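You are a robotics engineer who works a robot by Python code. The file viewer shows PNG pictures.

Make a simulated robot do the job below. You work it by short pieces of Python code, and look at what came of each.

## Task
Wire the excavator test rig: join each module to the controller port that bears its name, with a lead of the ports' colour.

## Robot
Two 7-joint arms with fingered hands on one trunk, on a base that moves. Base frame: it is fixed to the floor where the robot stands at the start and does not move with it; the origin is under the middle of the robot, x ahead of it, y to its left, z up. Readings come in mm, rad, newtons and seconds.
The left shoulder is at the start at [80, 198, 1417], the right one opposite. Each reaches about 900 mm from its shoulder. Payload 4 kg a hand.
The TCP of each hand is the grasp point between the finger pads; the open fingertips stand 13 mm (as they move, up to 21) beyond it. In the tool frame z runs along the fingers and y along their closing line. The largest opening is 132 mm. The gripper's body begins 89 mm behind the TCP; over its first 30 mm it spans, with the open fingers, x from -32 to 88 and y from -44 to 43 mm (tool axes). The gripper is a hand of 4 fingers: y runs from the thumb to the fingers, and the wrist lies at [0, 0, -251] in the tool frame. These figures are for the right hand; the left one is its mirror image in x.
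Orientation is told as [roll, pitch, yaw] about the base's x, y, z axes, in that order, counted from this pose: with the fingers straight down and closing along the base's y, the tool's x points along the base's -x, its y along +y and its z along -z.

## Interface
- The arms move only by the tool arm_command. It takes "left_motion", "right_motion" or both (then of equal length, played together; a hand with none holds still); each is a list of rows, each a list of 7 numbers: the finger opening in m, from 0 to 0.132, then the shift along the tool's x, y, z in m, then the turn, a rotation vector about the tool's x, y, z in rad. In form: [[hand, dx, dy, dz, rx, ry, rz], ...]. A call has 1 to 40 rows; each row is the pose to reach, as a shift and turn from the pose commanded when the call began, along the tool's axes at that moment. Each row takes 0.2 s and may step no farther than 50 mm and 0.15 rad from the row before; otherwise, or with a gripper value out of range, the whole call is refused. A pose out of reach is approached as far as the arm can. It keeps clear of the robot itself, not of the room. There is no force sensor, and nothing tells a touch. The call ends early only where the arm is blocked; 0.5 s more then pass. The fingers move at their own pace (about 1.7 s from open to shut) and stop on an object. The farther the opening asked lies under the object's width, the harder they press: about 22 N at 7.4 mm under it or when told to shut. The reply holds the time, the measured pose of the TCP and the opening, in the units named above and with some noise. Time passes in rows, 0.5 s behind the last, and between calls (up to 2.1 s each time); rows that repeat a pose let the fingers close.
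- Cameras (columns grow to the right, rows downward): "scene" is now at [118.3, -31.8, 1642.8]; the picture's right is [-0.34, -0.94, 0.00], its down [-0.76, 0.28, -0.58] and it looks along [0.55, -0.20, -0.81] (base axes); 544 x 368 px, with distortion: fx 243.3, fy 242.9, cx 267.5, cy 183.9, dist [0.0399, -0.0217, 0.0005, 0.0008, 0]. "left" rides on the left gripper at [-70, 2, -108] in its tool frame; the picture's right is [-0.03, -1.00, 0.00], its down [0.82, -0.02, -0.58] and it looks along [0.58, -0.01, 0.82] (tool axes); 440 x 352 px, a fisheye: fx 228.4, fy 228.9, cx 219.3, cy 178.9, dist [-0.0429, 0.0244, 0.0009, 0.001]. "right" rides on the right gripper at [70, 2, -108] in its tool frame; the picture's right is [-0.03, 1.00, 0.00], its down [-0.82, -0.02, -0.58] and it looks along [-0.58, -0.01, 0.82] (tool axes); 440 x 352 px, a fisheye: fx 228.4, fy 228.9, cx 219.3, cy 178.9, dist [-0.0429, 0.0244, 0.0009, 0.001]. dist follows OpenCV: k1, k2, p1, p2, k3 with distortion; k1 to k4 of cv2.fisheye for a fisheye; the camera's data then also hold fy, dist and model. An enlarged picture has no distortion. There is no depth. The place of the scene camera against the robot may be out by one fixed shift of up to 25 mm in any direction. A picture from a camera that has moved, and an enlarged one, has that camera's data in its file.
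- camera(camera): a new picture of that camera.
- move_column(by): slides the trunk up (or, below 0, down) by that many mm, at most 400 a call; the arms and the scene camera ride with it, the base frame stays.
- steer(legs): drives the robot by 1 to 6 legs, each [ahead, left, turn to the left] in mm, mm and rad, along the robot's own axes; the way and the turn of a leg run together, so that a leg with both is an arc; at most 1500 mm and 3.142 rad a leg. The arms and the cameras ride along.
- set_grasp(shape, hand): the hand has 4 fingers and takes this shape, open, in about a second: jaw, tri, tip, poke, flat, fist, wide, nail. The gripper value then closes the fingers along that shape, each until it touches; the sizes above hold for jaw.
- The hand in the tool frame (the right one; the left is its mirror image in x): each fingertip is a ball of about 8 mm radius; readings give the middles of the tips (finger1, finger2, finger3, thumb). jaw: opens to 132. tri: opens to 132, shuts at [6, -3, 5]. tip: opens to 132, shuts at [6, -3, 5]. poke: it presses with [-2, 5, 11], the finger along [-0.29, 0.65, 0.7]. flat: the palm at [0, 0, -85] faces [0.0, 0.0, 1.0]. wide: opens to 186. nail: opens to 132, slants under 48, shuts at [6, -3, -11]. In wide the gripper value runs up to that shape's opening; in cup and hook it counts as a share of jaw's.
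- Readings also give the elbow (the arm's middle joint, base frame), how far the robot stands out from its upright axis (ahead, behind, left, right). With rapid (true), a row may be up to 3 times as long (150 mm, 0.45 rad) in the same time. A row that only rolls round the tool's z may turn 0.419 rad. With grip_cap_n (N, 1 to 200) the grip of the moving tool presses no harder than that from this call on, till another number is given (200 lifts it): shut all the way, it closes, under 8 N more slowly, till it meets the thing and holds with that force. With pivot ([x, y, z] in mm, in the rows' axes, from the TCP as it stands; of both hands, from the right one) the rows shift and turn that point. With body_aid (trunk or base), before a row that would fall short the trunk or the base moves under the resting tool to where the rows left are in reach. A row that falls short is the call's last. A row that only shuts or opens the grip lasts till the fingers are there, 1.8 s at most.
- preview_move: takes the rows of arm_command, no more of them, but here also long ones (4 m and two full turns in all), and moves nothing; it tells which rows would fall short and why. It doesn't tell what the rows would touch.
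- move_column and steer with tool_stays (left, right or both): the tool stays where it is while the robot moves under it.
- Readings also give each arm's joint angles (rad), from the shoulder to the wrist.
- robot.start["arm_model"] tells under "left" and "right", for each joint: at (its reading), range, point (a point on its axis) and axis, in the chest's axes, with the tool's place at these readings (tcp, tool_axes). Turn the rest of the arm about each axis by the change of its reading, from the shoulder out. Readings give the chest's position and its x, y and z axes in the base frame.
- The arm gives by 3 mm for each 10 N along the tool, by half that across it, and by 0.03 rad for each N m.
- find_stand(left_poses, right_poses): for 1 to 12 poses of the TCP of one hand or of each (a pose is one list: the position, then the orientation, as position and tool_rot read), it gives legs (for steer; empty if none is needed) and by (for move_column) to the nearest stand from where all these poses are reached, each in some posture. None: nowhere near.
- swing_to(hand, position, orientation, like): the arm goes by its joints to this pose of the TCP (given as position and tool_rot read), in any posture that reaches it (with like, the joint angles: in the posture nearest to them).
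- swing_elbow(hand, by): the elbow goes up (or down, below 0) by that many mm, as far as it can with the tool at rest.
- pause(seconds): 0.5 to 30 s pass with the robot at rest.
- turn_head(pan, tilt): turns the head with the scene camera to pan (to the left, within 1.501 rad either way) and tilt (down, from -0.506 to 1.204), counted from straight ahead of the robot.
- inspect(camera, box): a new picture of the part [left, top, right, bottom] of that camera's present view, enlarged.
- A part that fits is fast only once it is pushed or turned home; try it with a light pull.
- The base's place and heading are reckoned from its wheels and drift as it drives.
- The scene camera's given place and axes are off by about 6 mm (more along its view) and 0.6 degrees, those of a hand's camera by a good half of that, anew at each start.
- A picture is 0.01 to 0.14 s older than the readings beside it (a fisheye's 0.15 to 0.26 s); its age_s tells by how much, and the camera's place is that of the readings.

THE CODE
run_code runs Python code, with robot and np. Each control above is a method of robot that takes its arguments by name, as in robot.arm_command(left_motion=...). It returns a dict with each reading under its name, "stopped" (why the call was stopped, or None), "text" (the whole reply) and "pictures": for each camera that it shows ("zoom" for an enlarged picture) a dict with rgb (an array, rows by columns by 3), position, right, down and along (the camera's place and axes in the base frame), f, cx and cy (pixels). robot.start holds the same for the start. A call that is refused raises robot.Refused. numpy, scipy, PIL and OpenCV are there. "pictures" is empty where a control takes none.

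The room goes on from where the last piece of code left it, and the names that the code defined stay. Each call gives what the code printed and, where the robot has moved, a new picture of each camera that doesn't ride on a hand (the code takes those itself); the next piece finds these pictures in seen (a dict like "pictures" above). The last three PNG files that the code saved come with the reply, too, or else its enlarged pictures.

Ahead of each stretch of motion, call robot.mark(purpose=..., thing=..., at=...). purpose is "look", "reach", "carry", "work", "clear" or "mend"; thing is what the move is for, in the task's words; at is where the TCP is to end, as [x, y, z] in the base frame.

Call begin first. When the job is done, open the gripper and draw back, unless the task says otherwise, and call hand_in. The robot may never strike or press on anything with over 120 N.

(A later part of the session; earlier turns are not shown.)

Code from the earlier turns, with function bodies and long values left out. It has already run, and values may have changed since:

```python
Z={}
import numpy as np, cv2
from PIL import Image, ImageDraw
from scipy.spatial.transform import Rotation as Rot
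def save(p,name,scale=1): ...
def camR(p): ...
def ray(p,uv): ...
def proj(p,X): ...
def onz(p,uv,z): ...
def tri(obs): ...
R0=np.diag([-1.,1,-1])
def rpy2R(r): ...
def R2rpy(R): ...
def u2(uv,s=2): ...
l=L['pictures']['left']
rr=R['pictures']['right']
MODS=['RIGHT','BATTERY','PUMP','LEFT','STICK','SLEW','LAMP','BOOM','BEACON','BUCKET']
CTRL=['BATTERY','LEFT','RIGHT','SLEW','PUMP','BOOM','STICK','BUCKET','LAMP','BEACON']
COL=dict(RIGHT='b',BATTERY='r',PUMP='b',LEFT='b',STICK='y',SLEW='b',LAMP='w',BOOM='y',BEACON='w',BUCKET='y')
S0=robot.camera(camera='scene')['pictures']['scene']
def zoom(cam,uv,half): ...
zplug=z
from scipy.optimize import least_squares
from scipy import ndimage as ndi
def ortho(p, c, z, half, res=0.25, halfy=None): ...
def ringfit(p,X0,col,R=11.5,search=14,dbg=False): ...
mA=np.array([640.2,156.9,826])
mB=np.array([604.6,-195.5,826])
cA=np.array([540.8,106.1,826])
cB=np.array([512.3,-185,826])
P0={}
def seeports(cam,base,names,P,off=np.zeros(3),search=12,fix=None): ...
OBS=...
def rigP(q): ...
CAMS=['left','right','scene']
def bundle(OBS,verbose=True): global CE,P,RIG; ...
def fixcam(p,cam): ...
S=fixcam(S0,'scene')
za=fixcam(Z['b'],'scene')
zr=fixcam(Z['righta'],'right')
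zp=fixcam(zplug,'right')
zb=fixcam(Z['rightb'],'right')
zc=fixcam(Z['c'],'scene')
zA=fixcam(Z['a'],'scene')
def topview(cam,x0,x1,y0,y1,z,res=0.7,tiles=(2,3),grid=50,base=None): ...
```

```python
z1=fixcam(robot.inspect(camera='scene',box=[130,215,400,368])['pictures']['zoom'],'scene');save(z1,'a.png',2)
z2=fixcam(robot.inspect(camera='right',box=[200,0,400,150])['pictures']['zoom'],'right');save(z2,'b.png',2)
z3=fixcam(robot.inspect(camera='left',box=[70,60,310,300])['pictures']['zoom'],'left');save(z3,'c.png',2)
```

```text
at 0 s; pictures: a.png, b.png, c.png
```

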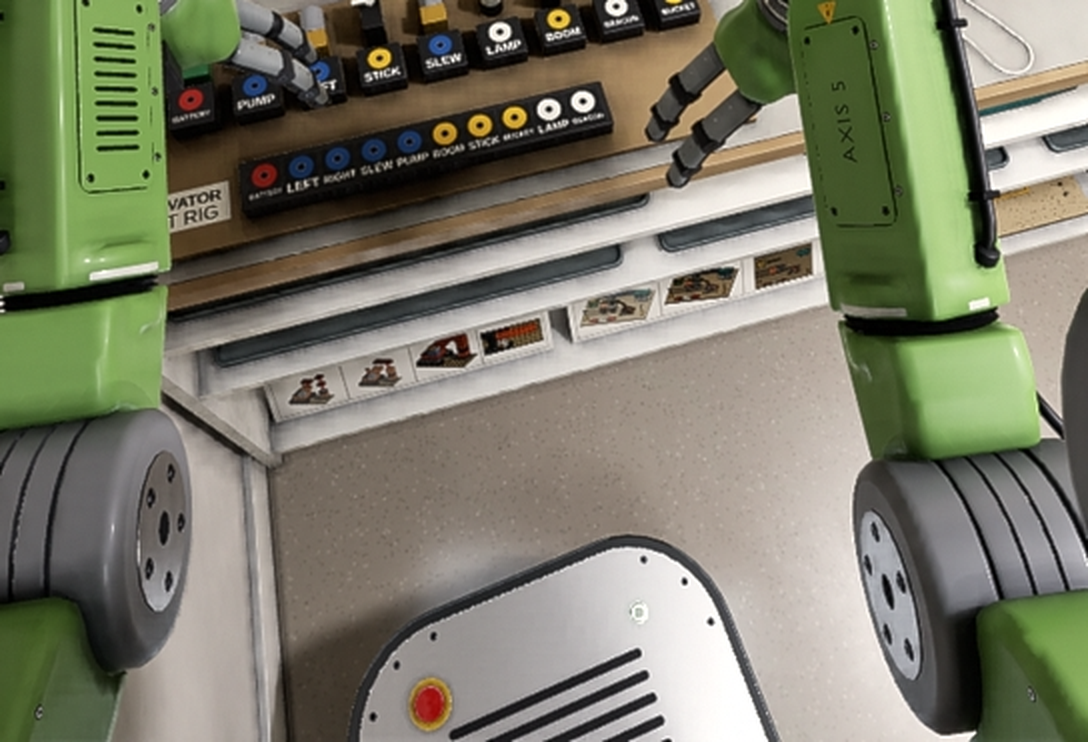

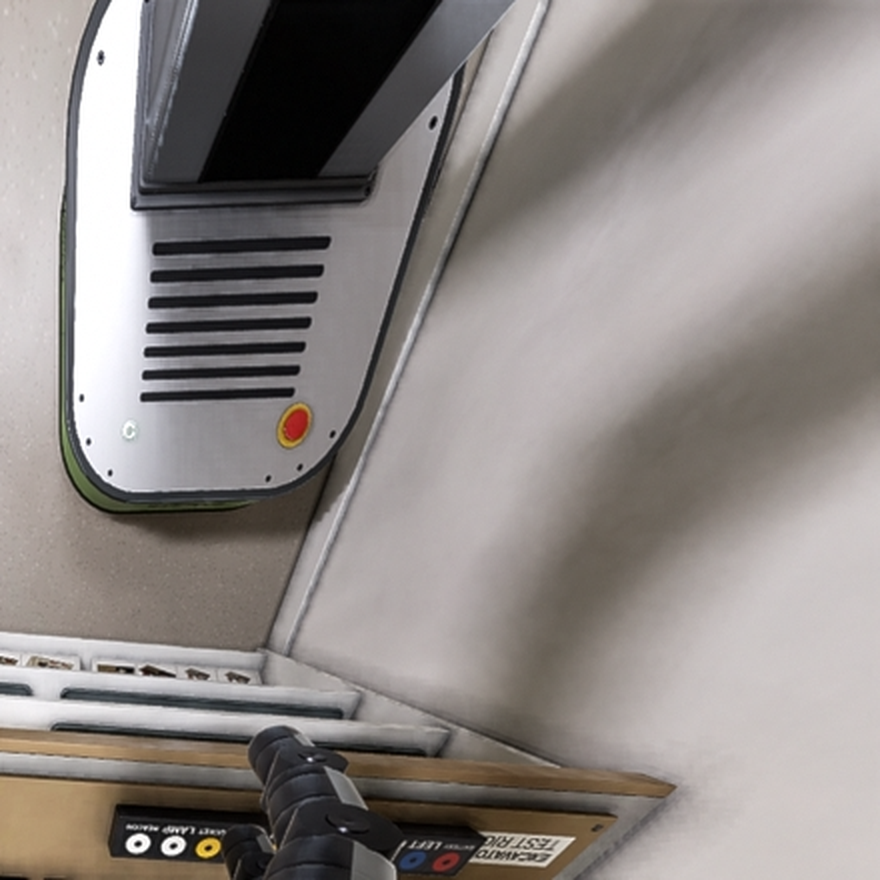

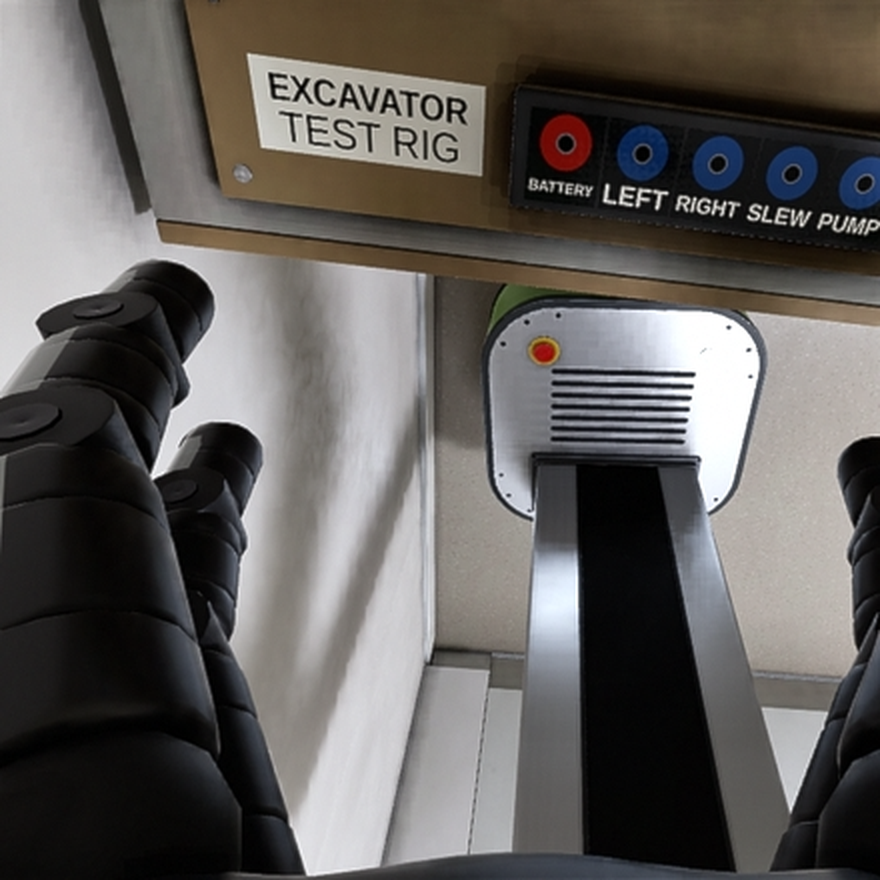

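```python
print('estop',tri([(z1,u2((430,705))),(z2,u2((295,425))),(z3,u2((544,351)))]))
print('table corner top',tri([(z2,u2((676,789))),(z3,u2((156,220)))]))
print('floor corner',tri([(z1,u2((275,462))),(z2,u2((266,651)))]))
print('cab foot',onz(z1,u2([(280,455),(820,303)]),0))
print('wall foot',onz(z3,u2([(436,290),(435,640)]),0),onz(z1,u2([(272,480),(288,735)]),0))
print('base front top',onz(z1,u2([(520,572),(460,598)]),215))
print('base front bottom',onz(z2,u2([(170,514)]),30))
print('drawer1',tri([(z1,u2((208,396))),(z2,u2((356,688)))]))
print('wall/table back',onz(S,[(146,138),(300,113),(440,89)],792))
print(robot.start['right_joint angles'])
AM=robot.start['arm_model']
def fk(h,q,full=False):
    m=AM[h];T=np.eye(3);t=np.zeros(3);pts=[];axs=[]
    for i in range(7):
        a=np.array(m['axis'][i]);a=a/np.linalg.norm(a);p=np.array(m['point'][i]);pts.append(T@p+t);axs.append(T@a)
        Ri=cv2.Rodrigues(a*(q[i]-m['at'][i]))[0];t=T@(p-Ri@p)+t;T=T@Ri
    pos=T@np.array(m['tcp'])+t;Rr=T@np.array(m['tool_axes']).T
    return (pos,Rr,np.array(pts),np.array(axs)) if full else (pos,Rr)
def ik(h,pos,Rt,q0,marg=0.05,it=80):
    rg=np.array(AM[h]['range']);lo=rg[:,0]+marg;hi=rg[:,1]-marg;q=np.clip(np.array(q0,float),lo,hi)
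    for k in range(it):
        p,Rr,pts,axs=fk(h,q,True);e=np.r_[(pos-p)/300,cv2.Rodrigues(Rt@Rr.T)[0].ravel()]
        if np.linalg.norm(e)<1e-3:break
        J=np.r_[np.cross(axs,p-pts).T/300,axs.T];w=np.ones(7)
        for _ in range(3):
            Jw=J*w;dq=w*(Jw.T@np.linalg.solve(Jw@Jw.T+1e-3*np.eye(6),e))
            bad=((q<=lo+1e-6)&(dq<0))|((q>=hi-1e-6)&(dq>0))
            if not bad.any():break
            w[bad]=0
        q=np.clip(q+dq*min(1,.35/(np.abs(dq).max()+1e-9)),lo,hi)
    return q,np.linalg.norm(e)*300
for h in ['left','right']:
    p,Rr,pts,axs=fk(h,AM[h]['at'],True)
    with np.printoptions(precision=3):print(h,[np.degrees(np.arccos(axs[i]@axs[i+1])) for i in (4,5)])
```

```text
estop (array([141.1, 132.4, 245.7]), [0.4980657530411636, 0.5230385439089184, 0.39489296125224455])
table corner top (array([492. , 313.5, 791.3]), [3.2249157861685362, 3.2249157861685656])
floor corner (array([499.2, 287.4,  49. ]), [1.8789451423384118, 1.878945142338519])
cab foot [[ 515.9  287.3    0. ]
 [ 437.  -589.3    0. ]]
wall foot [[ 137.5  345.     0. ]
 [-927.2  454.9    0. ]] [[486.2 305.1   0. ]
 [178.9 341.8   0. ]]
base front top [[231.   -5.5 215. ]
 [230.4  72.  215. ]]
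base front bottom [[228.3  10.1  30. ]]
drawer1 (array([503.8, 279.2, 406.1]), [5.326577476857226, 5.326577476857333])
wall/table back [[ 1152.5   245.7   792. ]
 [ 1065.9  -544.5   792. ]
 [  975.6 -1385.7   792. ]]
[0.232, -0.705, 1.23, 1.468, 2.039, 2.646, 0.236]
left [np.float64(59.985967601992655), np.float64(59.98857913874728)]
right [np.float64(59.98869128092773), np.float64(59.98496560909015)]
at 0 s; pictures: none, as the robot has not moved
```

```python
robot.mark(purpose='reach',thing='lead plug (shape the hand for a fingertip pinch)',at=[373,-265,1002])
r=robot.set_grasp(shape='tip',hand='right');print(r['text'])
save(robot.camera(camera='right')['pictures']['right'],'a.png',2)
save(robot.inspect(camera='scene',box=[280,160,360,245])['pictures']['zoom'],'b.png',2)
save(robot.inspect(camera='left',box=[370,210,440,320])['pictures']['zoom'],'c.png',2)
```

```text
time_s: 0.9
left_position: [519.8, 103.3, 1002.5]
left_tool_rot: [-0.001, 0.001, 0.0]
left_gripper_width: 131.9
left_shape: jaw
left_fingertips: [[-17.5, 74.1, 4.8], [18.4, 74.5, 5.1], [18.3, -73.7, 4.4], [-18.6, -74.2, 4.9]]
left_joint angles: [-0.211, 0.023, 0.829, 1.131, 2.059, 2.621, -2.44]
left_elbow: [233.4, 166.0, 1165.3]
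right_position: [373.1, -265.2, 1002.0]
right_tool_rot: [0.001, 0.0, -0.001]
right_gripper_width: 131.7
right_shape: tip
right_fingertips: [[17.4, 73.4, 5.0], [-17.9, 74.6, 4.9], [-18.5, -74.2, 4.9], [17.7, -73.4, 5.0]]
right_joint angles: [0.232, -0.705, 1.234, 1.464, 2.037, 2.649, 0.234]
right_elbow: [86.4, -197.1, 1158.8]
trunk travel left (down, up): [-826.0, 14.0]
robot x, y, heading: [2.8, 0.1, 0.002]
stands out: [614.0, 275.0, 278.0, 350.0]
chest position: [2.5, 0.1, 1416.2]
chest axes: [[1.0, 0.0, -0.0017], [0.0, 1.0, 0.0004], [0.0017, -0.0004, 1.0]]
head pan, tilt: [-0.351, 0.946]
at 1 s; pictures: scene, a.png, b.png, c.png
```

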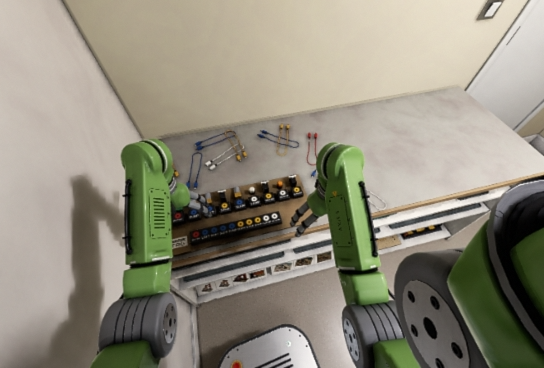

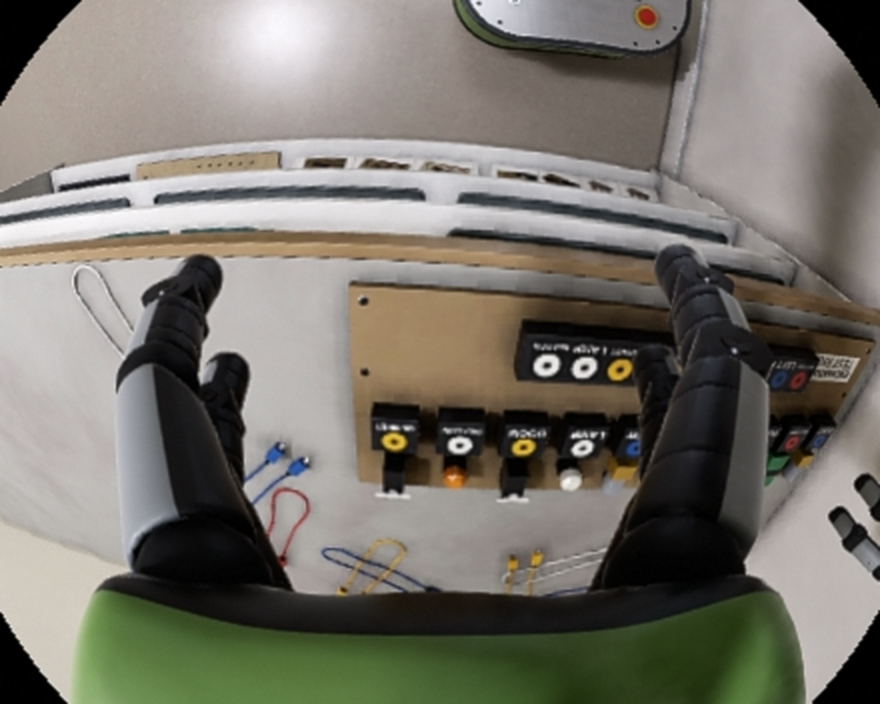

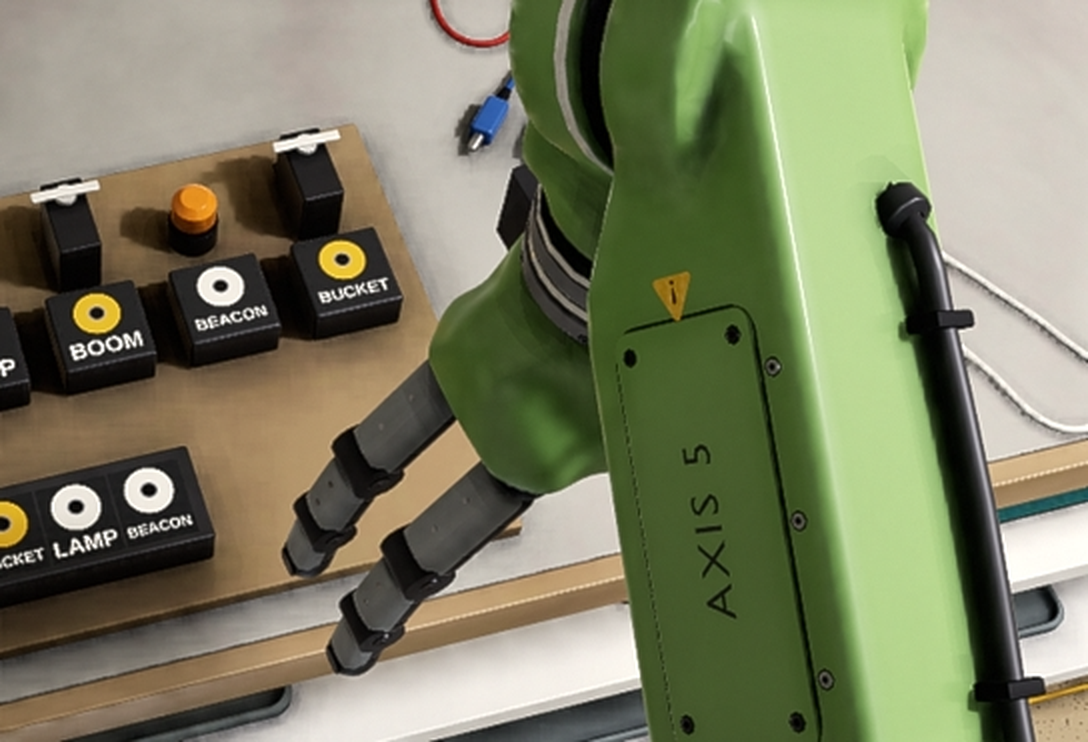

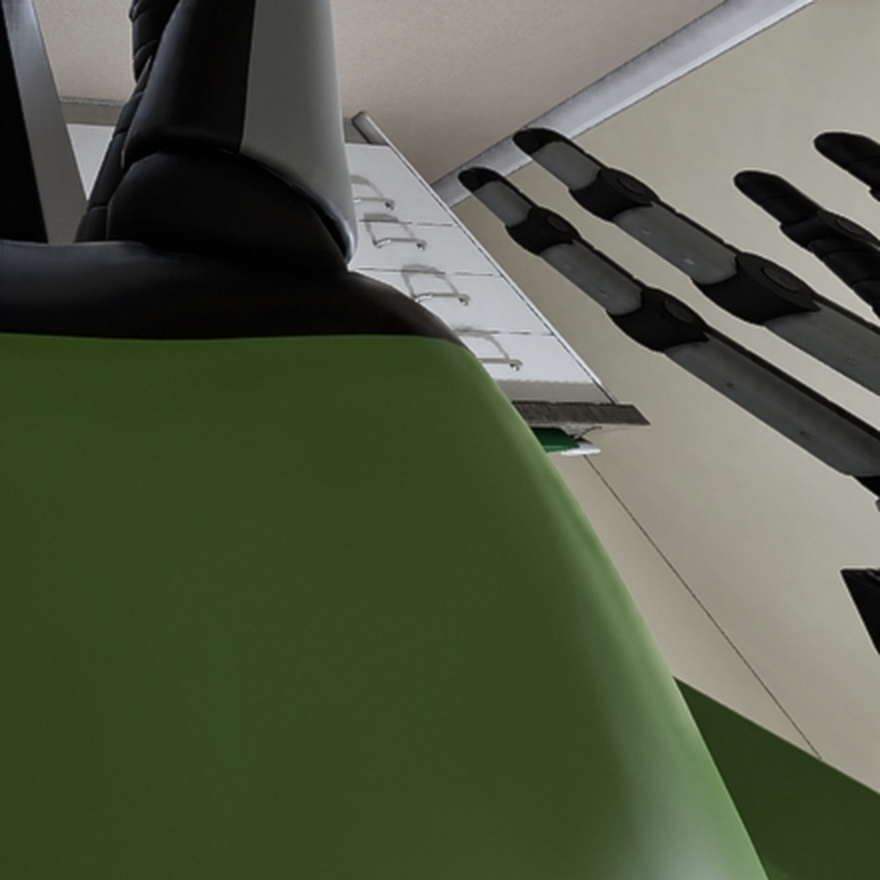

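```python
r=robot.arm_command(right_motion=[[0.026,0,0,0,0,0,0]]);print(r['right_gripper_width'],r['right_fingertips'],r['time_s'],r['pictures'].keys())
save(robot.camera(camera='right')['pictures']['right'],'a.png',2)
save(robot.inspect(camera='scene',box=[280,160,360,245])['pictures']['zoom'],'b.png',2)
save(robot.inspect(camera='left',box=[370,210,440,320])['pictures']['zoom'],'c.png',2)
```

```text
25.3 [[17.8, 20.5, 4.9], [-18.4, 20.9, 5.0], [-18.3, -20.8, 4.7], [17.6, -21.4, 5.6]] 4.2 dict_keys([])
at 4 s; pictures: scene, a.png, b.png, c.png
```

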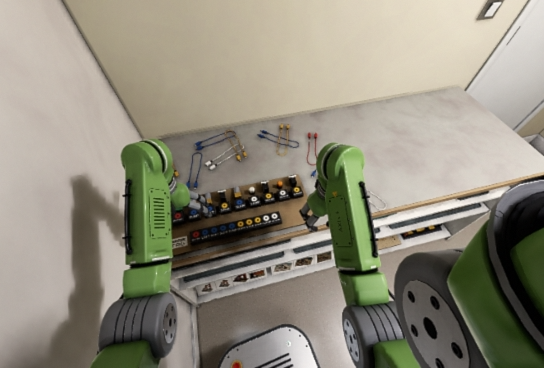

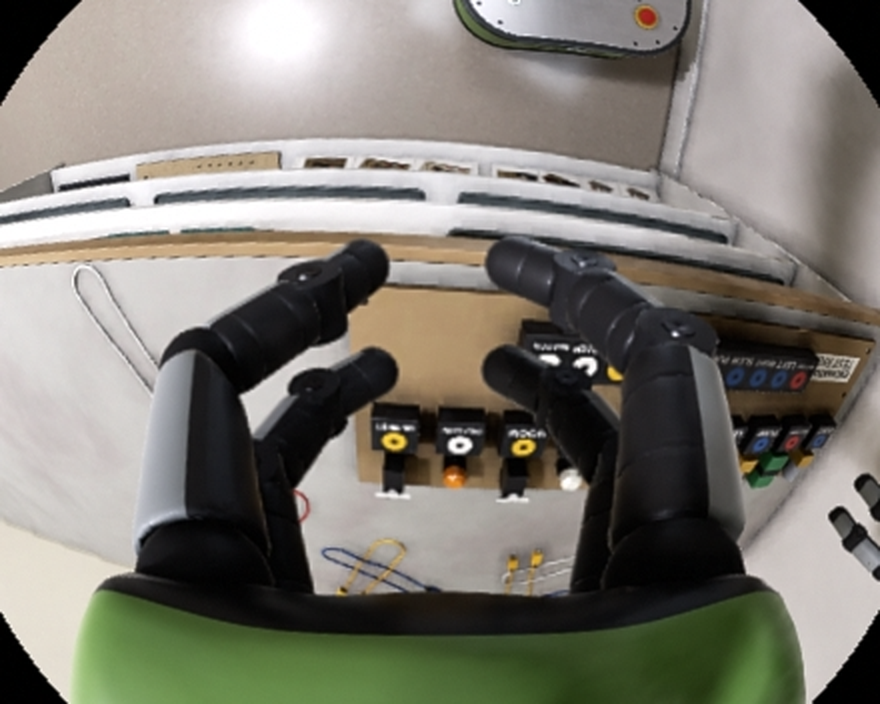

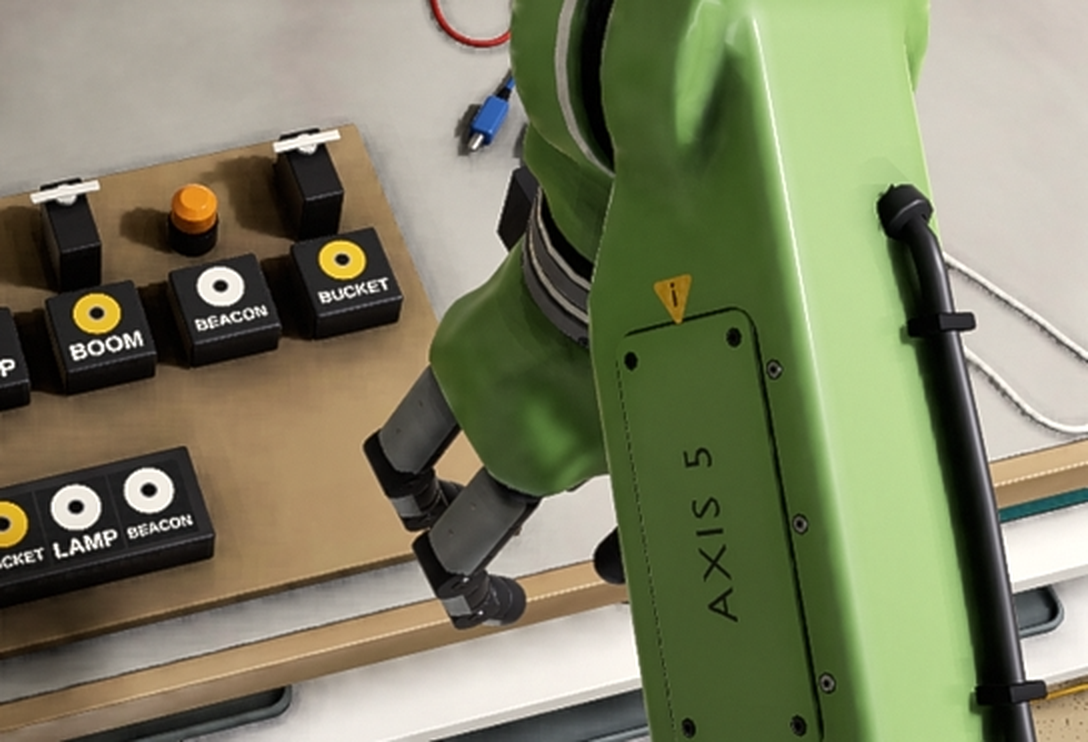

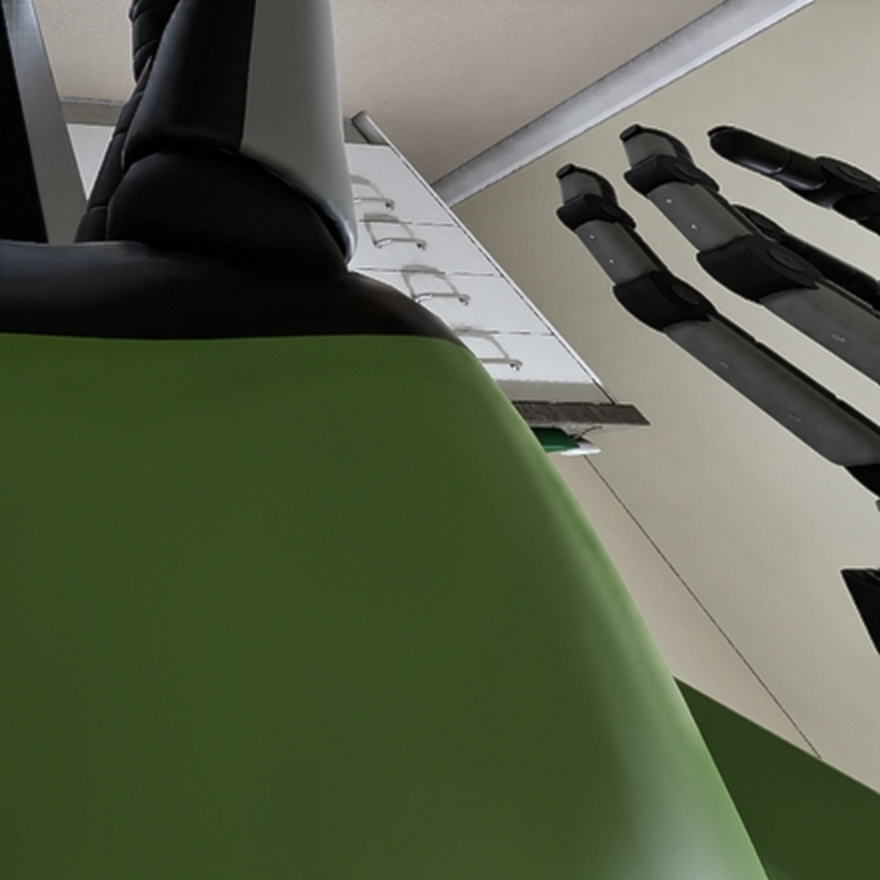

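```python
def pose(r,h): return np.array(r[h+'_position'],float),rpy2R(r[h+'_tool_rot'])
ST=r
p0,Rt=pose(ST,'right')
zf=fixcam(robot.inspect(camera='right',box=[220,90,400,270])['pictures']['zoom'],'right');save(zf,'a.png',2)
def toolcam(p,pos,Rt):
    p=dict(p);p['position']=Rt.T@(np.array(p['position'])-pos)
    for k in('right','down','along'):p[k]=Rt.T@np.array(p[k])
    return p
def onplane(p,uv,ax,val):
    d=ray(p,uv);t=(val-p['position'][ax])/d[:,ax];return p['position']+d*t[:,None]
hc=toolcam(fixcam(robot.camera(camera='right')['pictures']['right'],'right'),p0,Rt)
print(hc['position'])
print(onplane(hc,u2([(587,261),(680,328),(305,274)]),0,27))
print(onplane(hc,u2([(570,378),(308,384)]),0,-9))
print(proj(hc,ST['right_fingertips'])*2+.5)
# side view of the finger plane x=18
zf2=toolcam(zf,p0,Rt)
ys=np.arange(0,90,.12);zs=np.arange(-70,25,.12);Zz,Y=np.meshgrid(zs,ys,indexing='ij')
uv=proj(zf2,np.c_[np.full(Y.size,18),Y.ravel(),Zz.ravel()]).reshape(Y.shape+(2,)).astype(np.float32)
im=cv2.remap(np.asarray(zf['rgb']),uv[...,0],uv[...,1],cv2.INTER_CUBIC);im=(255*(im/255.)**.6).astype(np.uint8)
im=Image.fromarray(im);d=ImageDraw.Draw(im,'RGBA')
for y in range(0,90,10):d.line([(y/.12,0),(y/.12,800)],fill=(0,255,255,90));d.text((y/.12+2,2),str(y),fill=(255,0,0))
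for z in range(-70,25,10):d.line([(0,(z+70)/.12),(800,(z+70)/.12)],fill=(0,255,255,90));d.text((2,(z+70)/.12+2),str(z),fill=(255,0,0))
im.save('b.png')
```

```text
[  69.6    3.1 -110. ]
[[ 27.   38.2  -9.1]
 [ 27.   49.3 -40.7]
 [ 27.  -30.2 -13.8]]
[[ -9.   38.3  -9.5]
 [ -9.  -37.1 -10.1]]
[[508.1 270.5]
 [503.1 375. ]
 [372.5 377.7]
 [357.7 273.7]]
at 4 s; pictures: a.png, b.png
```

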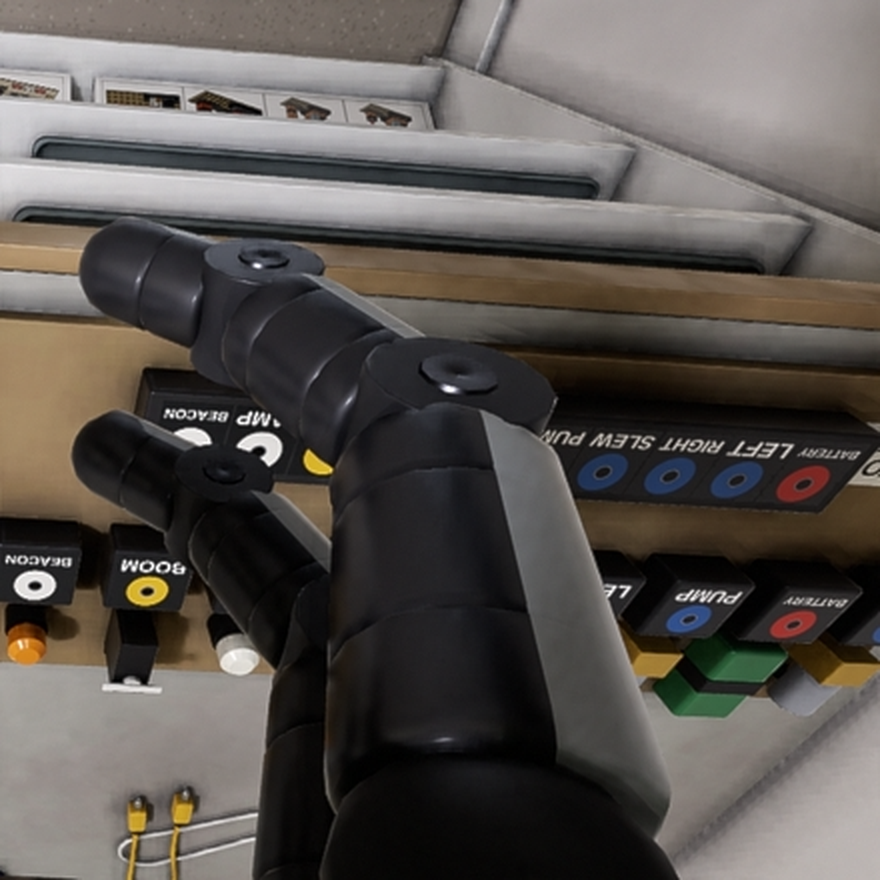

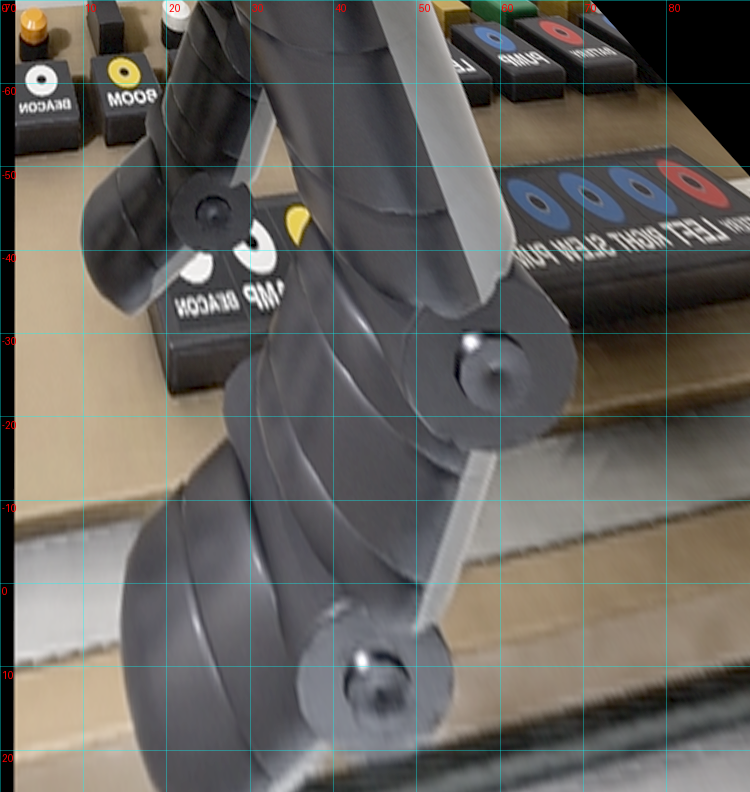

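```python
def Rz(a):return Rot.from_euler('z',a).as_matrix()
def Rhand(az,tilt):
    # right hand: az = heading of tool -x when upright (deg); tilt>0 swings the fingers back from az (so that tool -x goes ... ) 
    return Rz(np.radians(az))@Rot.from_euler('y',np.radians(tilt)).as_matrix()@R0
print(Rhand(0,45).round(2), Rhand(0,-45).round(2))
PIN=np.array([-18,0,5.])
def solve(h,stand,pt,Rt,q0,tp=PIN):
    bx,by,th,zc=stand;Rb=Rz(th);pos=Rb.T@(pt-Rt@tp-[bx,by,zc])
    return ik(h,pos,Rb.T@Rt,q0)
picks=dict(Y1=(870,135,185),B1=(785,68,165),B2=(988,13,95),W1=(852,-20,110),Y2=(868,-143,180),B3=(965,-287,42),Y3=(980,-440,-25),R=(875,-543,-30),B4=(662,-423,130),W2=(590,-520,25))
q0=np.array(AM['right']['at'])
for stand in [(200,0,-.1,1250),(200,0,-.1,1150),(190,-20,.3,1200)]:
    print(stand)
    for n,(x,y,a) in picks.items():
        qq=q0.copy();qq[6]=np.clip(.2-np.radians(a),-2.8,2.8)
        q,e=solve('right',stand,np.array([x,y,800.]),Rhand(a,0),qq);print(n,np.round(q,2).tolist(),round(e))
```

```text
[[-0.7  0.  -0.7]
 [ 0.   1.   0. ]
 [ 0.7  0.  -0.7]] [[-0.7  0.   0.7]
 [ 0.   1.   0. ]
 [-0.7  0.  -0.7]]
(200, 0, -0.1, 1250)
Y1 [-0.59, 1.19, -0.14, 0.46, 2.65, 1.74, -1.63] 94
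B1 [-0.56, 1.0, -0.01, 0.55, 2.54, 1.88, -1.45] 0
B2 [-0.36, 1.4, -0.27, 0.23, 2.77, 1.53, -0.2] 132
W1 [-0.37, 1.2, -0.17, 0.41, 2.62, 1.72, -0.6] 6
Y2 [-0.2, 1.32, -0.24, 0.28, 2.67, 1.61, -1.95] 20
B3 [0.04, 1.4, -0.28, 0.22, 2.74, 1.53, 0.3] 81
Y3 [0.21, 1.41, -0.27, 0.22, 2.76, 1.53, 1.31] 117
R [0.4, 1.39, -0.28, 0.22, 2.73, 1.54, 1.18] 68
B4 [0.41, 0.1, 0.82, 0.91, 2.29, 2.32, -2.06] 0
W2 [0.7, -0.04, 0.96, 0.92, 2.28, 2.33, -0.52] 0
(200, 0, -0.1, 1150)
Y1 [-0.59, 1.2, -0.05, 0.58, 2.52, 2.04, -1.77] 71
B1 [-0.56, 0.94, 0.17, 0.72, 2.29, 2.32, -1.71] 0
B2 [-0.36, 1.35, -0.15, 0.43, 2.61, 1.88, -0.32] 115
W1 [-0.37, 1.08, 0.08, 0.59, 2.38, 2.18, -0.84] 0
Y2 [-0.2, 1.16, 0.05, 0.47, 2.44, 2.07, -2.18] 0
B3 [0.04, 1.31, -0.13, 0.47, 2.55, 1.96, 0.12] 62
Y3 [0.21, 1.28, -0.11, 0.51, 2.57, 1.96, 1.15] 98
R [0.4, 1.25, -0.09, 0.52, 2.51, 2.01, 0.97] 46
B4 [0.41, 0.07, 1.18, 0.74, 2.04, 2.64, -2.31] 0
W2 [0.7, -0.07, 1.33, 0.72, 2.05, 2.63, -0.75] 0
(190, -20, 0.3, 1200)
Y1 [-0.22, 1.39, -0.24, 0.29, 2.63, 1.72, -1.65] 29
B1 [-0.18, 0.51, 0.46, 0.94, 2.19, 2.46, -1.79] 0
B2 [0.04, 1.44, -0.26, 0.25, 2.68, 1.66, -0.29] 63
W1 [0.03, 0.57, 0.45, 0.84, 2.25, 2.37, -0.97] 0
Y2 [0.22, 0.6, 0.49, 0.73, 2.3, 2.29, -2.33] 0
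B3 [0.48, 1.27, -0.16, 0.41, 2.57, 1.83, 0.09] 10
Y3 [0.67, 1.42, -0.25, 0.27, 2.67, 1.68, 1.16] 61
R [0.88, 1.21, -0.12, 0.48, 2.54, 1.89, 0.92] 9
B4 [0.92, -0.16, 1.17, 0.93, 2.12, 2.55, -2.34] 0
W2 [1.24, -0.22, 1.27, 0.88, 2.16, 2.5, -0.79] 0
at 4 s; pictures: none, as the robot has not moved
```

```python
rg=np.array(AM['right']['range'])
def margin(q):return np.min(np.minimum(q-rg[:,0],rg[:,1]-q))
def best(stand,pt,Rt,n=6,seed=0,pos6=True):
    rs=np.random.RandomState(seed);out=[]
    for i in range(n):
        qq=q0+rs.randn(7)*[.2,.4,.4,.4,1,.4,1.5]
        if not pos6: qq[5]*=-1;qq[4]*=-1
        q,e=solve('right',stand,pt,Rt,qq)
        out.append((e>1,-margin(q) if e<=1 else e,q,e))
    out.sort(key=lambda t:t[:2]);return out[0][2],out[0][3]
for stand in [(200,0,-.1,1170),(190,-20,.25,1200)]:
    print(stand)
    for n,az,t in [('mRIGHT',30,65),('mRIGHT',60,65),('mBATTERY',0,0),('mSTICK',20,65),('mSTICK',50,65),('mBUCKET',0,60),('mBUCKET',50,60),('mBUCKET',0,0),('cBATTERY',70,65),('cPUMP',70,65),('cSTICK',70,65),('cBEACON',55,65)]:
        q,e=best(stand,P[n]+[0,0,20],Rhand(az,-t));pts=fk('right',q,True)[2]@Rz(stand[2]).T+[stand[0],stand[1],stand[3]]
        print(n,az,t,np.round(q,2).tolist(),round(e),'elbow',pts[3].round(),'p3',pts[2].round())
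```

```text
(200, 0, -0.1, 1170)
mRIGHT 30 65 [-1.13, -0.3, 0.69, 1.53, 2.27, 1.09, 1.87] 0 elbow [ 283. -163.  869.] p3 [ 232. -246. 1010.]
mRIGHT 60 65 [-0.95, 0.27, -0.4, 2.26, 2.81, 1.25, 1.13] 58 elbow [ 295. -161.  837.] p3 [ 287. -171. 1008.]
mBATTERY 0 0 [-0.88, 0.28, 1.11, 0.6, 2.04, 2.64, 1.25] 0 elbow [ 413.  -51. 1014.] p3 [ 291. -172. 1009.]
mSTICK 20 65 [-0.73, -0.78, 0.51, 2.16, 2.53, 0.94, 1.7] 0 elbow [ 154. -280.  880.] p3 [ 162. -274. 1051.]
mSTICK 50 65 [-0.63, -0.35, 0.02, 2.52, 2.81, 1.41, 0.97] 94 elbow [ 192. -242.  842.] p3 [ 208. -233. 1012.]
mBUCKET 0 60 [0.69, -1.0, 0.71, 2.15, 1.13, -1.32, -2.06] 0 elbow [151. -95. 907.] p3 [ 159. -103. 1079.]
mBUCKET 50 60 [0.87, -0.62, 1.48, 0.98, 2.81, 2.81, -1.22] 65 elbow [ 287. -247.  951.] p3 [ 203. -123. 1034.]
mBUCKET 0 0 [0.22, -0.71, 1.61, 1.2, 1.89, 2.81, -0.0] 22 elbow [ 300. -218.  967.] p3 [ 154. -169. 1043.]
cBATTERY 70 65 [-0.97, -0.28, -0.02, 2.52, 2.81, 1.44, 0.95] 92 elbow [ 217. -253.  838.] p3 [ 227. -240. 1009.]
cPUMP 70 65 [0.0, -0.14, 0.06, 2.52, 2.81, 2.81, -0.43] 110 elbow [ 258. -204.  834.] p3 [ 235. -201. 1004.]
cSTICK 70 65 [0.2, -0.24, 0.05, 2.52, 2.81, 2.81, -0.64] 104 elbow [ 223. -193.  835.] p3 [ 220. -192. 1007.]
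cBEACON 55 65 [0.96, -1.1, 1.61, 1.2, 2.81, 2.81, -1.51] 85 elbow [ 240. -172.  965.] p3 [ 185.  -73. 1094.]
(190, -20, 0.25, 1200)
mRIGHT 30 65 [-0.91, -0.38, 0.59, 1.66, 2.12, 1.12, 2.04] 0 elbow [ 317. -185.  887.] p3 [ 289. -249. 1044.]
mRIGHT 60 65 [-0.69, 0.08, -0.4, 2.32, 2.81, 1.05, 1.27] 47 elbow [ 311. -197.  862.] p3 [ 322. -181. 1033.]
mBATTERY 0 0 [-0.59, 0.01, 1.22, 0.78, 2.01, 2.68, 1.28] 0 elbow [ 428.  -64. 1010.] p3 [ 315. -191. 1032.]
mSTICK 20 65 [-0.58, -0.93, 0.41, 2.22, 2.25, 0.86, 2.09] 0 elbow [ 189. -328.  935.] p3 [ 223. -290. 1099.]
mSTICK 50 65 [-0.47, -0.7, -0.06, 2.52, 2.81, 0.75, 1.42] 86 elbow [ 166. -321.  924.] p3 [ 233. -262. 1071.]
mBUCKET 0 60 [0.4, -0.98, 0.15, 2.52, 2.81, 0.76, 1.4] 85 elbow [  77. -156.  967.] p3 [ 176. -171. 1107.]
mBUCKET 50 60 [1.44, -0.83, 1.61, 0.73, 2.81, 2.81, -1.53] 53 elbow [ 322. -210.  993.] p3 [ 268.  -77. 1087.]
mBUCKET 0 0 [0.68, -0.93, 1.61, 1.38, 1.89, 2.81, -0.11] 4 elbow [ 313. -191.  992.] p3 [ 191. -136. 1100.]
cBATTERY 70 65 [-0.83, -0.58, -0.11, 2.52, 2.81, 0.84, 1.38] 75 elbow [ 234. -342.  907.] p3 [ 271. -273. 1059.]
cPUMP 70 65 [-0.78, -1.1, 0.02, 2.52, 2.81, 0.36, 1.63] 110 elbow [ 170. -432. 1013.] p3 [ 237. -320. 1124.]
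cSTICK 70 65 [1.09, -1.1, 1.47, 1.49, 2.81, 2.81, -1.54] 79 elbow [ 277. -150.  981.] p3 [ 214.  -80. 1124.]
cBEACON 55 65 [1.4, -1.1, 1.18, 1.52, 2.81, 2.81, -1.54] 61 elbow [ 273. -100.  960.] p3 [ 252.  -55. 1124.]
at 4 s; pictures: none, as the robot has not moved
```

```python
def wrap(a):return (a+np.pi)%(2*np.pi)-np.pi
KIN={}
for h in('left','right'):
    p_,R_,pts,axs=fk(h,np.zeros(7),True)
    KIN[h]=dict(R=R_,pts=pts,axs=axs,tcp=p_)
    if h=='right':
        with np.printoptions(precision=3):print(pts,axs,R_,p_)
def rot(a,t):return cv2.Rodrigues(np.asarray(a,float)*t)[0]
def sub1(a,u,v):
    u=u-a*(a@u);v=v-a*(a@v);return np.arctan2(a@np.cross(u,v),u@v)
def allik(h,pos,Rt,fs=np.arange(-.2,3.3,.05)):
    K=KIN[h];pts=K['pts'];ax=K['axs'];rg=np.array(AM[h]['range'])
    W=pos+Rt@(K['R'].T@(pts[5]-K['tcp']));d=W-pts[1];az=np.arctan2(d[1],d[0]);r=np.hypot(d[0],d[1])
    j1=az*np.sign(ax[0][2])
    def pl(v):return np.hypot(v[0],v[2]),np.arctan2(v[0],-v[2])
    (l1,o1),(l2,o2),(l3,o3)=pl(pts[2]-pts[1]),pl(pts[3]-pts[2]),pl(pts[5]-pts[3]);out=[]
    for f in fs:
        ex=r-l3*np.sin(f+o3);ez=-d[2]-l3*np.cos(f+o3);D=np.hypot(ex,ez);c=(D*D-l1*l1-l2*l2)/(2*l1*l2)
        if abs(c)>1:continue
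        for b in(np.arccos(c),-np.arccos(c)):
            t1=np.arctan2(ex,ez)-np.arctan2(l2*np.sin(b),l1+l2*np.cos(b));j2=t1-o1;j3=t1+b-o2-j2;j4=f-j2-j3
            qa=np.array([j1,j2,j3,j4])
            if (qa<rg[:4,0]).any() or (qa>rg[:4,1]).any():continue
            M=(rot(ax[0],j1)@rot(ax[1],f)).T@Rt@K['R'].T
            v=M@ax[6];ca=ax[4]@v
            a,b_,c_=ax[4],ax[5],ax[6];k0=(a@b_)*(b_@c_);k1=a@c_-k0;k2=a@np.cross(b_,c_);x=(ca-k0)/np.hypot(k1,k2)
            if abs(x)>1:continue
            for s in(1,-1):
                j6=wrap(np.arctan2(k2,k1)+s*np.arccos(x));j5=sub1(a,rot(b_,j6)@c_,v)
                N=(rot(a,j5)@rot(b_,j6)).T@M;u=np.cross(c_,[.3,.9,.1]);j7=sub1(c_,u,N@u)
                q=np.r_[qa,j5,j6,j7];m=np.min(np.minimum(q-rg[:,0],rg[:,1]-q))
                if m>0:out.append((m,q))
    out.sort(key=lambda t:-t[0]);return out
def sols(stand,pt,Rt,h='right',tp=PIN):
    bx,by,th,zc=stand;Rb=Rz(th);return allik(h,Rb.T@(np.asarray(pt,float)-Rt@tp-[bx,by,zc]),Rb.T@Rt)
def show(stand,pt,Rt):
    S_=sols(stand,pt,Rt);s=''
    for sg in(1,-1):
        a=[t for t in S_ if t[1][5]*sg>0]
        s+=(' %.2f '%a[0][0]+str(np.round(a[0][1],1).tolist())).ljust(50) if a else ' -'.ljust(50)
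    return s
tests=[('mRIGHT',30,65),('mBATTERY',0,0),('mSTICK',0,65),('mSTICK',40,65),('mBUCKET',0,65),('mBUCKET',0,0),('cBATTERY',70,65),('cPUMP',70,65),('cSTICK',70,65),('cBEACON',55,65)]
for stand in [(200,0,-.1,1170),(190,-20,.25,1200),(200,0,-.1,1380),(0,0,0,1416),(0,-100,0,1250)]:
    print(stand)
    for n,az,t in tests:print(n.ljust(9),az,t,show(stand,P[n]+[0,0,20],Rhand(az,-t)))
```

```text
[[  77.4   -197.     100.4  ]
 [  77.493 -197.017    0.3  ]
 [  77.808 -197.053 -167.586]
 [ 114.109 -197.1   -335.432]
 [  78.234 -197.134 -433.208]
 [  78.577 -197.152 -640.625]
 [  78.631 -197.194 -710.625]] [[ 0.002 -0.    -1.   ]
 [-0.    -1.     0.   ]
 [-0.    -1.     0.   ]
 [-0.    -1.     0.   ]
 [ 0.002 -0.    -1.   ]
 [ 0.001 -0.866 -0.5  ]
 [ 0.002 -0.    -1.   ]] [[ 0.     1.     0.002]
 [ 1.    -0.    -0.   ]
 [-0.     0.002 -1.   ]] [  79.04  -197.33  -892.025]
(200, 0, -0.1, 1170)
mRIGHT    30 65  0.60 [-1.1, -0.4, 1.0, 1.3, 2.3, 1.0, 2.0]        0.74 [-1.1, -0.4, 0.8, 1.5, -0.3, -1.1, -0.7]    
mBATTERY  0 0  0.32 [-0.9, 0.3, 1.2, 0.5, 2.1, 2.5, 1.3]         0.32 [-0.9, 0.3, 1.2, 0.5, 1.0, -2.5, 0.2]       
mSTICK    0 65  0.52 [-1.1, -0.6, 0.5, 2.0, 1.8, 1.5, 2.1]        0.52 [-1.1, -0.6, 0.5, 2.0, -0.5, -1.5, -0.2]    
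mSTICK    40 65  0.12 [-0.3, -1.0, 0.9, 1.9, -2.7, 1.0, 0.6]       0.40 [-0.3, -0.8, 0.5, 2.1, 0.9, -1.1, -1.9]     
mBUCKET   0 65  0.23 [0.7, -0.9, 0.4, 2.3, -2.6, 1.3, 0.3]        0.30 [0.7, -0.9, 0.4, 2.3, 1.2, -1.3, -2.2]      
mBUCKET   0 0  -                                                 -                                                
cBATTERY  70 65  0.23 [-0.5, -0.8, 0.9, 1.8, -2.6, 1.3, 0.3]       0.50 [-0.5, -0.6, 0.5, 2.1, 1.2, -1.4, -2.0]     
cPUMP     70 65  0.21 [0.1, -0.9, 0.8, 1.9, -2.6, 1.9, -0.3]       0.40 [0.1, -0.8, 0.6, 2.1, 1.8, -2.0, -2.1]      
cSTICK    70 65  0.05 [0.4, -1.0, 1.1, 1.7, -2.8, 2.3, -0.7]       0.44 [0.4, -0.6, 0.5, 2.1, 2.1, -2.4, -1.9]      
cBEACON   55 65  -                                                 0.19 [0.9, -1.0, 1.0, 1.8, 2.3, -2.7, -2.0]      
(190, -20, 0.25, 1200)
mRIGHT    30 65  0.74 [-0.9, -0.4, 0.6, 1.6, 2.1, 1.1, 2.1]        0.78 [-0.9, -0.3, 0.4, 1.8, -0.4, -1.2, -0.5]    
mBATTERY  0 0  0.31 [-0.6, -0.0, 1.3, 0.6, 2.1, 2.5, 1.4]        0.31 [-0.6, -0.0, 1.3, 0.6, 1.0, -2.5, 0.3]      
mSTICK    0 65  0.39 [-0.9, -0.8, 0.5, 2.0, 1.6, 1.6, 2.3]        0.39 [-0.9, -0.8, 0.5, 2.0, -0.6, -1.6, 0.1]     
mSTICK    40 65  0.20 [0.1, -1.0, 0.5, 2.2, -2.6, 0.9, 0.5]        0.24 [0.1, -0.8, 0.2, 2.3, 1.0, -1.0, -2.1]      
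mBUCKET   0 65  0.23 [1.5, -0.8, 0.2, 2.3, -2.6, 1.6, -0.2]       0.23 [1.5, -0.8, 0.2, 2.3, 1.6, -1.6, -2.3]      
mBUCKET   0 0  0.01 [0.7, -0.9, 1.6, 1.3, 1.9, 2.8, -0.1]        0.01 [0.7, -0.9, 1.6, 1.3, 1.3, -2.8, -0.7]      
cBATTERY  70 65  0.27 [-0.2, -0.9, 0.6, 2.1, -2.6, 1.1, 0.3]       0.37 [-0.2, -0.7, 0.3, 2.2, 1.2, -1.2, -2.2]     
cPUMP     70 65  0.16 [0.7, -1.0, 0.6, 2.0, -2.7, 2.1, -0.6]       0.29 [0.7, -0.9, 0.4, 2.2, 1.9, -2.1, -2.3]      
cSTICK    70 65  -                                                 0.16 [1.0, -1.0, 0.8, 1.9, 2.3, -2.7, -2.1]      
cBEACON   55 65  -                                                 -                                                
(200, 0, -0.1, 1380)
mRIGHT    30 65  0.25 [-1.1, -0.1, 0.3, 1.1, 1.8, 0.6, 2.8]        0.74 [-1.1, -0.2, 0.5, 0.9, -1.1, -0.6, -0.0]    
mBATTERY  0 0  0.40 [-0.9, 0.5, 0.2, 1.0, 2.5, 2.0, 1.7]         0.77 [-0.9, 0.4, 0.4, 0.8, 0.6, -2.0, -0.2]      
mSTICK    0 65  0.14 [-1.1, -0.4, 0.3, 1.5, 1.6, 1.1, 2.9]        0.71 [-1.1, -0.4, 0.3, 1.5, -0.9, -1.1, 0.3]     
mSTICK    40 65  0.54 [-0.3, -0.6, 0.4, 1.5, -2.0, 0.6, -0.0]      0.24 [-0.3, -0.4, -0.1, 1.7, 1.3, -0.6, -2.8]    
mBUCKET   0 65  0.48 [0.7, -0.5, 0.0, 1.8, -2.1, 0.9, -0.3]       0.08 [0.7, -0.5, 0.0, 1.8, 1.5, -0.9, -2.9]      
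mBUCKET   0 0  0.54 [0.2, -0.3, 0.6, 1.5, 2.3, 2.3, 0.4]         0.68 [0.2, -0.4, 0.8, 1.4, 0.8, -2.2, -1.1]      
cBATTERY  70 65  0.70 [-0.5, -0.4, 0.3, 1.5, -2.2, 0.9, -0.2]      0.15 [-0.5, -0.4, 0.3, 1.5, 1.5, -0.9, -2.9]     
cPUMP     70 65  0.43 [0.1, -0.7, 0.7, 1.2, -2.4, 1.6, -0.8]       0.14 [0.1, -0.4, 0.1, 1.6, 1.7, -1.6, -2.9]      
cSTICK    70 65  0.26 [0.4, -0.9, 1.3, 0.6, -2.6, 1.8, -1.2]       0.19 [0.4, -0.5, 0.2, 1.5, 1.8, -2.0, -2.8]      
cBEACON   55 65  0.11 [0.9, -0.9, 1.5, 0.3, -2.7, 1.9, -1.4]       0.24 [0.9, -0.5, 0.2, 1.5, 1.8, -2.2, -2.8]      
(0, 0, 0, 1416)
mRIGHT    30 65  -                                                 -                                                
mBATTERY  0 0  -                                                 -                                                
mSTICK    0 65  0.19 [-0.5, -0.1, 0.8, 0.2, 1.2, 0.6, -2.8]       0.72 [-0.5, 0.0, 0.3, 0.9, -1.3, -0.6, 0.2]      
mSTICK    40 65  0.65 [-0.1, 0.1, 0.2, 0.9, -1.9, 0.7, -0.3]       0.16 [-0.1, -0.0, 0.8, 0.2, 1.9, -0.7, 2.8]      
mBUCKET   0 65  0.88 [0.4, -0.2, 0.5, 0.9, -1.8, 0.4, -0.1]       0.26 [0.4, -0.4, 1.0, 0.3, 2.1, -0.4, 2.7]       
mBUCKET   0 0  0.32 [0.2, 0.6, -0.1, 1.0, 2.5, 1.9, 0.7]         0.74 [0.2, 0.4, 0.3, 0.8, 0.6, -1.8, -1.2]       
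cBATTERY  70 65  0.64 [-0.2, 0.2, 0.2, 0.7, -2.1, 1.1, -0.6]       0.07 [-0.2, 0.2, 0.6, 0.1, 1.8, -1.0, 2.9]       
cPUMP     70 65  0.57 [0.1, 0.1, 0.3, 0.7, -2.3, 1.4, -0.8]        0.05 [0.1, 0.1, 0.8, 0.1, 1.7, -1.4, 3.0]        
cSTICK    70 65  0.45 [0.3, 0.1, 0.4, 0.5, -2.4, 1.6, -0.9]        0.03 [0.3, 0.1, 0.7, 0.1, 1.7, -1.5, 3.0]        
cBEACON   55 65  0.47 [0.6, -0.1, 0.6, 0.5, -2.4, 1.6, -0.9]       0.03 [0.6, -0.1, 0.9, 0.1, 1.7, -1.5, 3.0]       
(0, -100, 0, 1250)
mRIGHT    30 65  0.55 [-0.8, 0.6, 0.2, 0.7, 2.3, 0.5, 2.2]         0.64 [-0.8, 0.6, 0.2, 0.7, -0.6, -0.5, -0.7]     
mBATTERY  0 0  -                                                 -                                                
mSTICK    0 65  0.71 [-0.7, 0.1, 0.3, 1.4, 2.0, 1.1, 2.3]         1.00 [-0.7, -0.0, 0.5, 1.2, -0.6, -1.0, -0.2]    
mSTICK    40 65  0.38 [-0.3, -0.4, 1.3, 0.6, -2.5, 0.6, 0.5]       0.95 [-0.3, -0.2, 0.7, 1.2, 0.8, -0.7, -2.0]     
mBUCKET   0 65  -                                                 0.72 [0.0, -0.3, 0.3, 1.8, 0.3, -0.7, -1.5]      
mBUCKET   0 0  0.51 [0.0, 0.2, 1.0, 0.7, 2.3, 2.4, 0.7]          0.51 [0.0, 0.2, 1.0, 0.7, 0.9, -2.4, -0.7]       
cBATTERY  70 65  0.50 [-0.4, -0.2, 1.0, 0.7, -2.4, 1.0, 0.1]       0.64 [-0.4, 0.1, 0.2, 1.4, 1.2, -1.1, -2.3]      
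cPUMP     70 65  0.47 [-0.1, -0.4, 1.2, 0.8, -2.4, 1.3, -0.2]      0.61 [-0.1, -0.1, 0.5, 1.4, 1.4, -1.4, -2.4]     
cSTICK    70 65  0.42 [0.0, -0.5, 1.2, 0.8, -2.4, 1.5, -0.4]       0.63 [0.0, -0.0, 0.2, 1.6, 1.6, -1.6, -2.3]      
cBEACON   55 65  0.40 [0.3, -0.7, 1.1, 1.1, -2.5, 1.5, -0.3]       0.65 [0.3, -0.3, 0.3, 1.7, 1.5, -1.6, -2.3]
at 4 s; pictures: none, as the robot has not moved
```

```python
from scipy.spatial.transform import Slerp
from scipy.interpolate import CubicSpline, PchipInterpolator
GRIP={'left':.132,'right':.026}
def path(wps,v=42,w=.13,ease=1.5,nmin=1):
    # wps: list of (pos,R); smooth path through them, returns list of (pos,R,u)
    ps=np.array([a[0] for a in wps],float);Rs=Rot.from_matrix([a[1] for a in wps])
    seg=np.maximum(np.linalg.norm(np.diff(ps,axis=0),axis=1)/v,(Rs[:-1].inv()*Rs[1:]).magnitude()/w)+1e-4
    t=np.r_[0,np.cumsum(seg)];cs=PchipInterpolator(t,ps);sl=Slerp(t,Rs)
    tt=np.linspace(0,t[-1],400);pp=cs(tt);RR=sl(tt)
    ds=np.maximum(np.linalg.norm(np.diff(pp,axis=0),axis=1)/v,(RR[:-1].inv()*RR[1:]).magnitude()/w)+1e-9;s=np.r_[0,np.cumsum(ds)]
    n=max(nmin,int(np.ceil(s[-1]+ (ease if s[-1]>.4 else 0))))
    k=np.arange(n)+.5;vel=np.minimum(1,np.minimum(k,n-k)/max(ease,1e-3)) if ease else np.ones(n)
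    u=np.cumsum(vel)/vel.sum()*s[-1];ti=np.clip(np.interp(u,s,tt),0,t[-1])
    return [(cs(a),sl([a]).as_matrix()[0],np.interp(a,t,np.arange(len(t)))) for a in ti]
def torows(pts,p0,R0_,grip):
    rows=[]
    for i,a in enumerate(pts):
        g=grip(a[2]) if callable(grip) else grip
        rows.append([float(g)]+list(R0_.T@(a[0]-p0)/1000)+list(Rot.from_matrix(R0_.T@a[1]).as_rotvec()))
    return [[float(x) for x in r] for r in rows]
def status(h='right'):
    print('t',ST['time_s'],'stop',ST['stopped'],h,ST[h+'_position'],ST[h+'_tool_rot'],'w',ST[h+'_gripper_width'],'q',ST[h+'_joint angles'])
pl,Rl=pose(ST,'left')
pts=path([(pl,Rl),(np.array([330,170,870.]),R0),(np.array([60,205,650.]),R0)])
rowsL=torows(pts,pl,Rl,.026);print(len(rowsL))
print(robot.preview_move(left_motion=rowsL)['text'])
```

```text
16
left hand would fall short: row 14, 15, 16 (row 14: the arm would meet the robot's body; short by 29.0 mm and 0.0 rad; another posture of the arm reaches the last pose; with body_aid the robot looks for a place from which the rows are in reach)
left fingertips at the last pose, as now bent (base frame): [[77.0, 279.0, 644.0], [41.0, 279.0, 644.0], [41.0, 131.0, 644.0], [77.0, 131.0, 644.0]]
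at 4 s; pictures: scene
```

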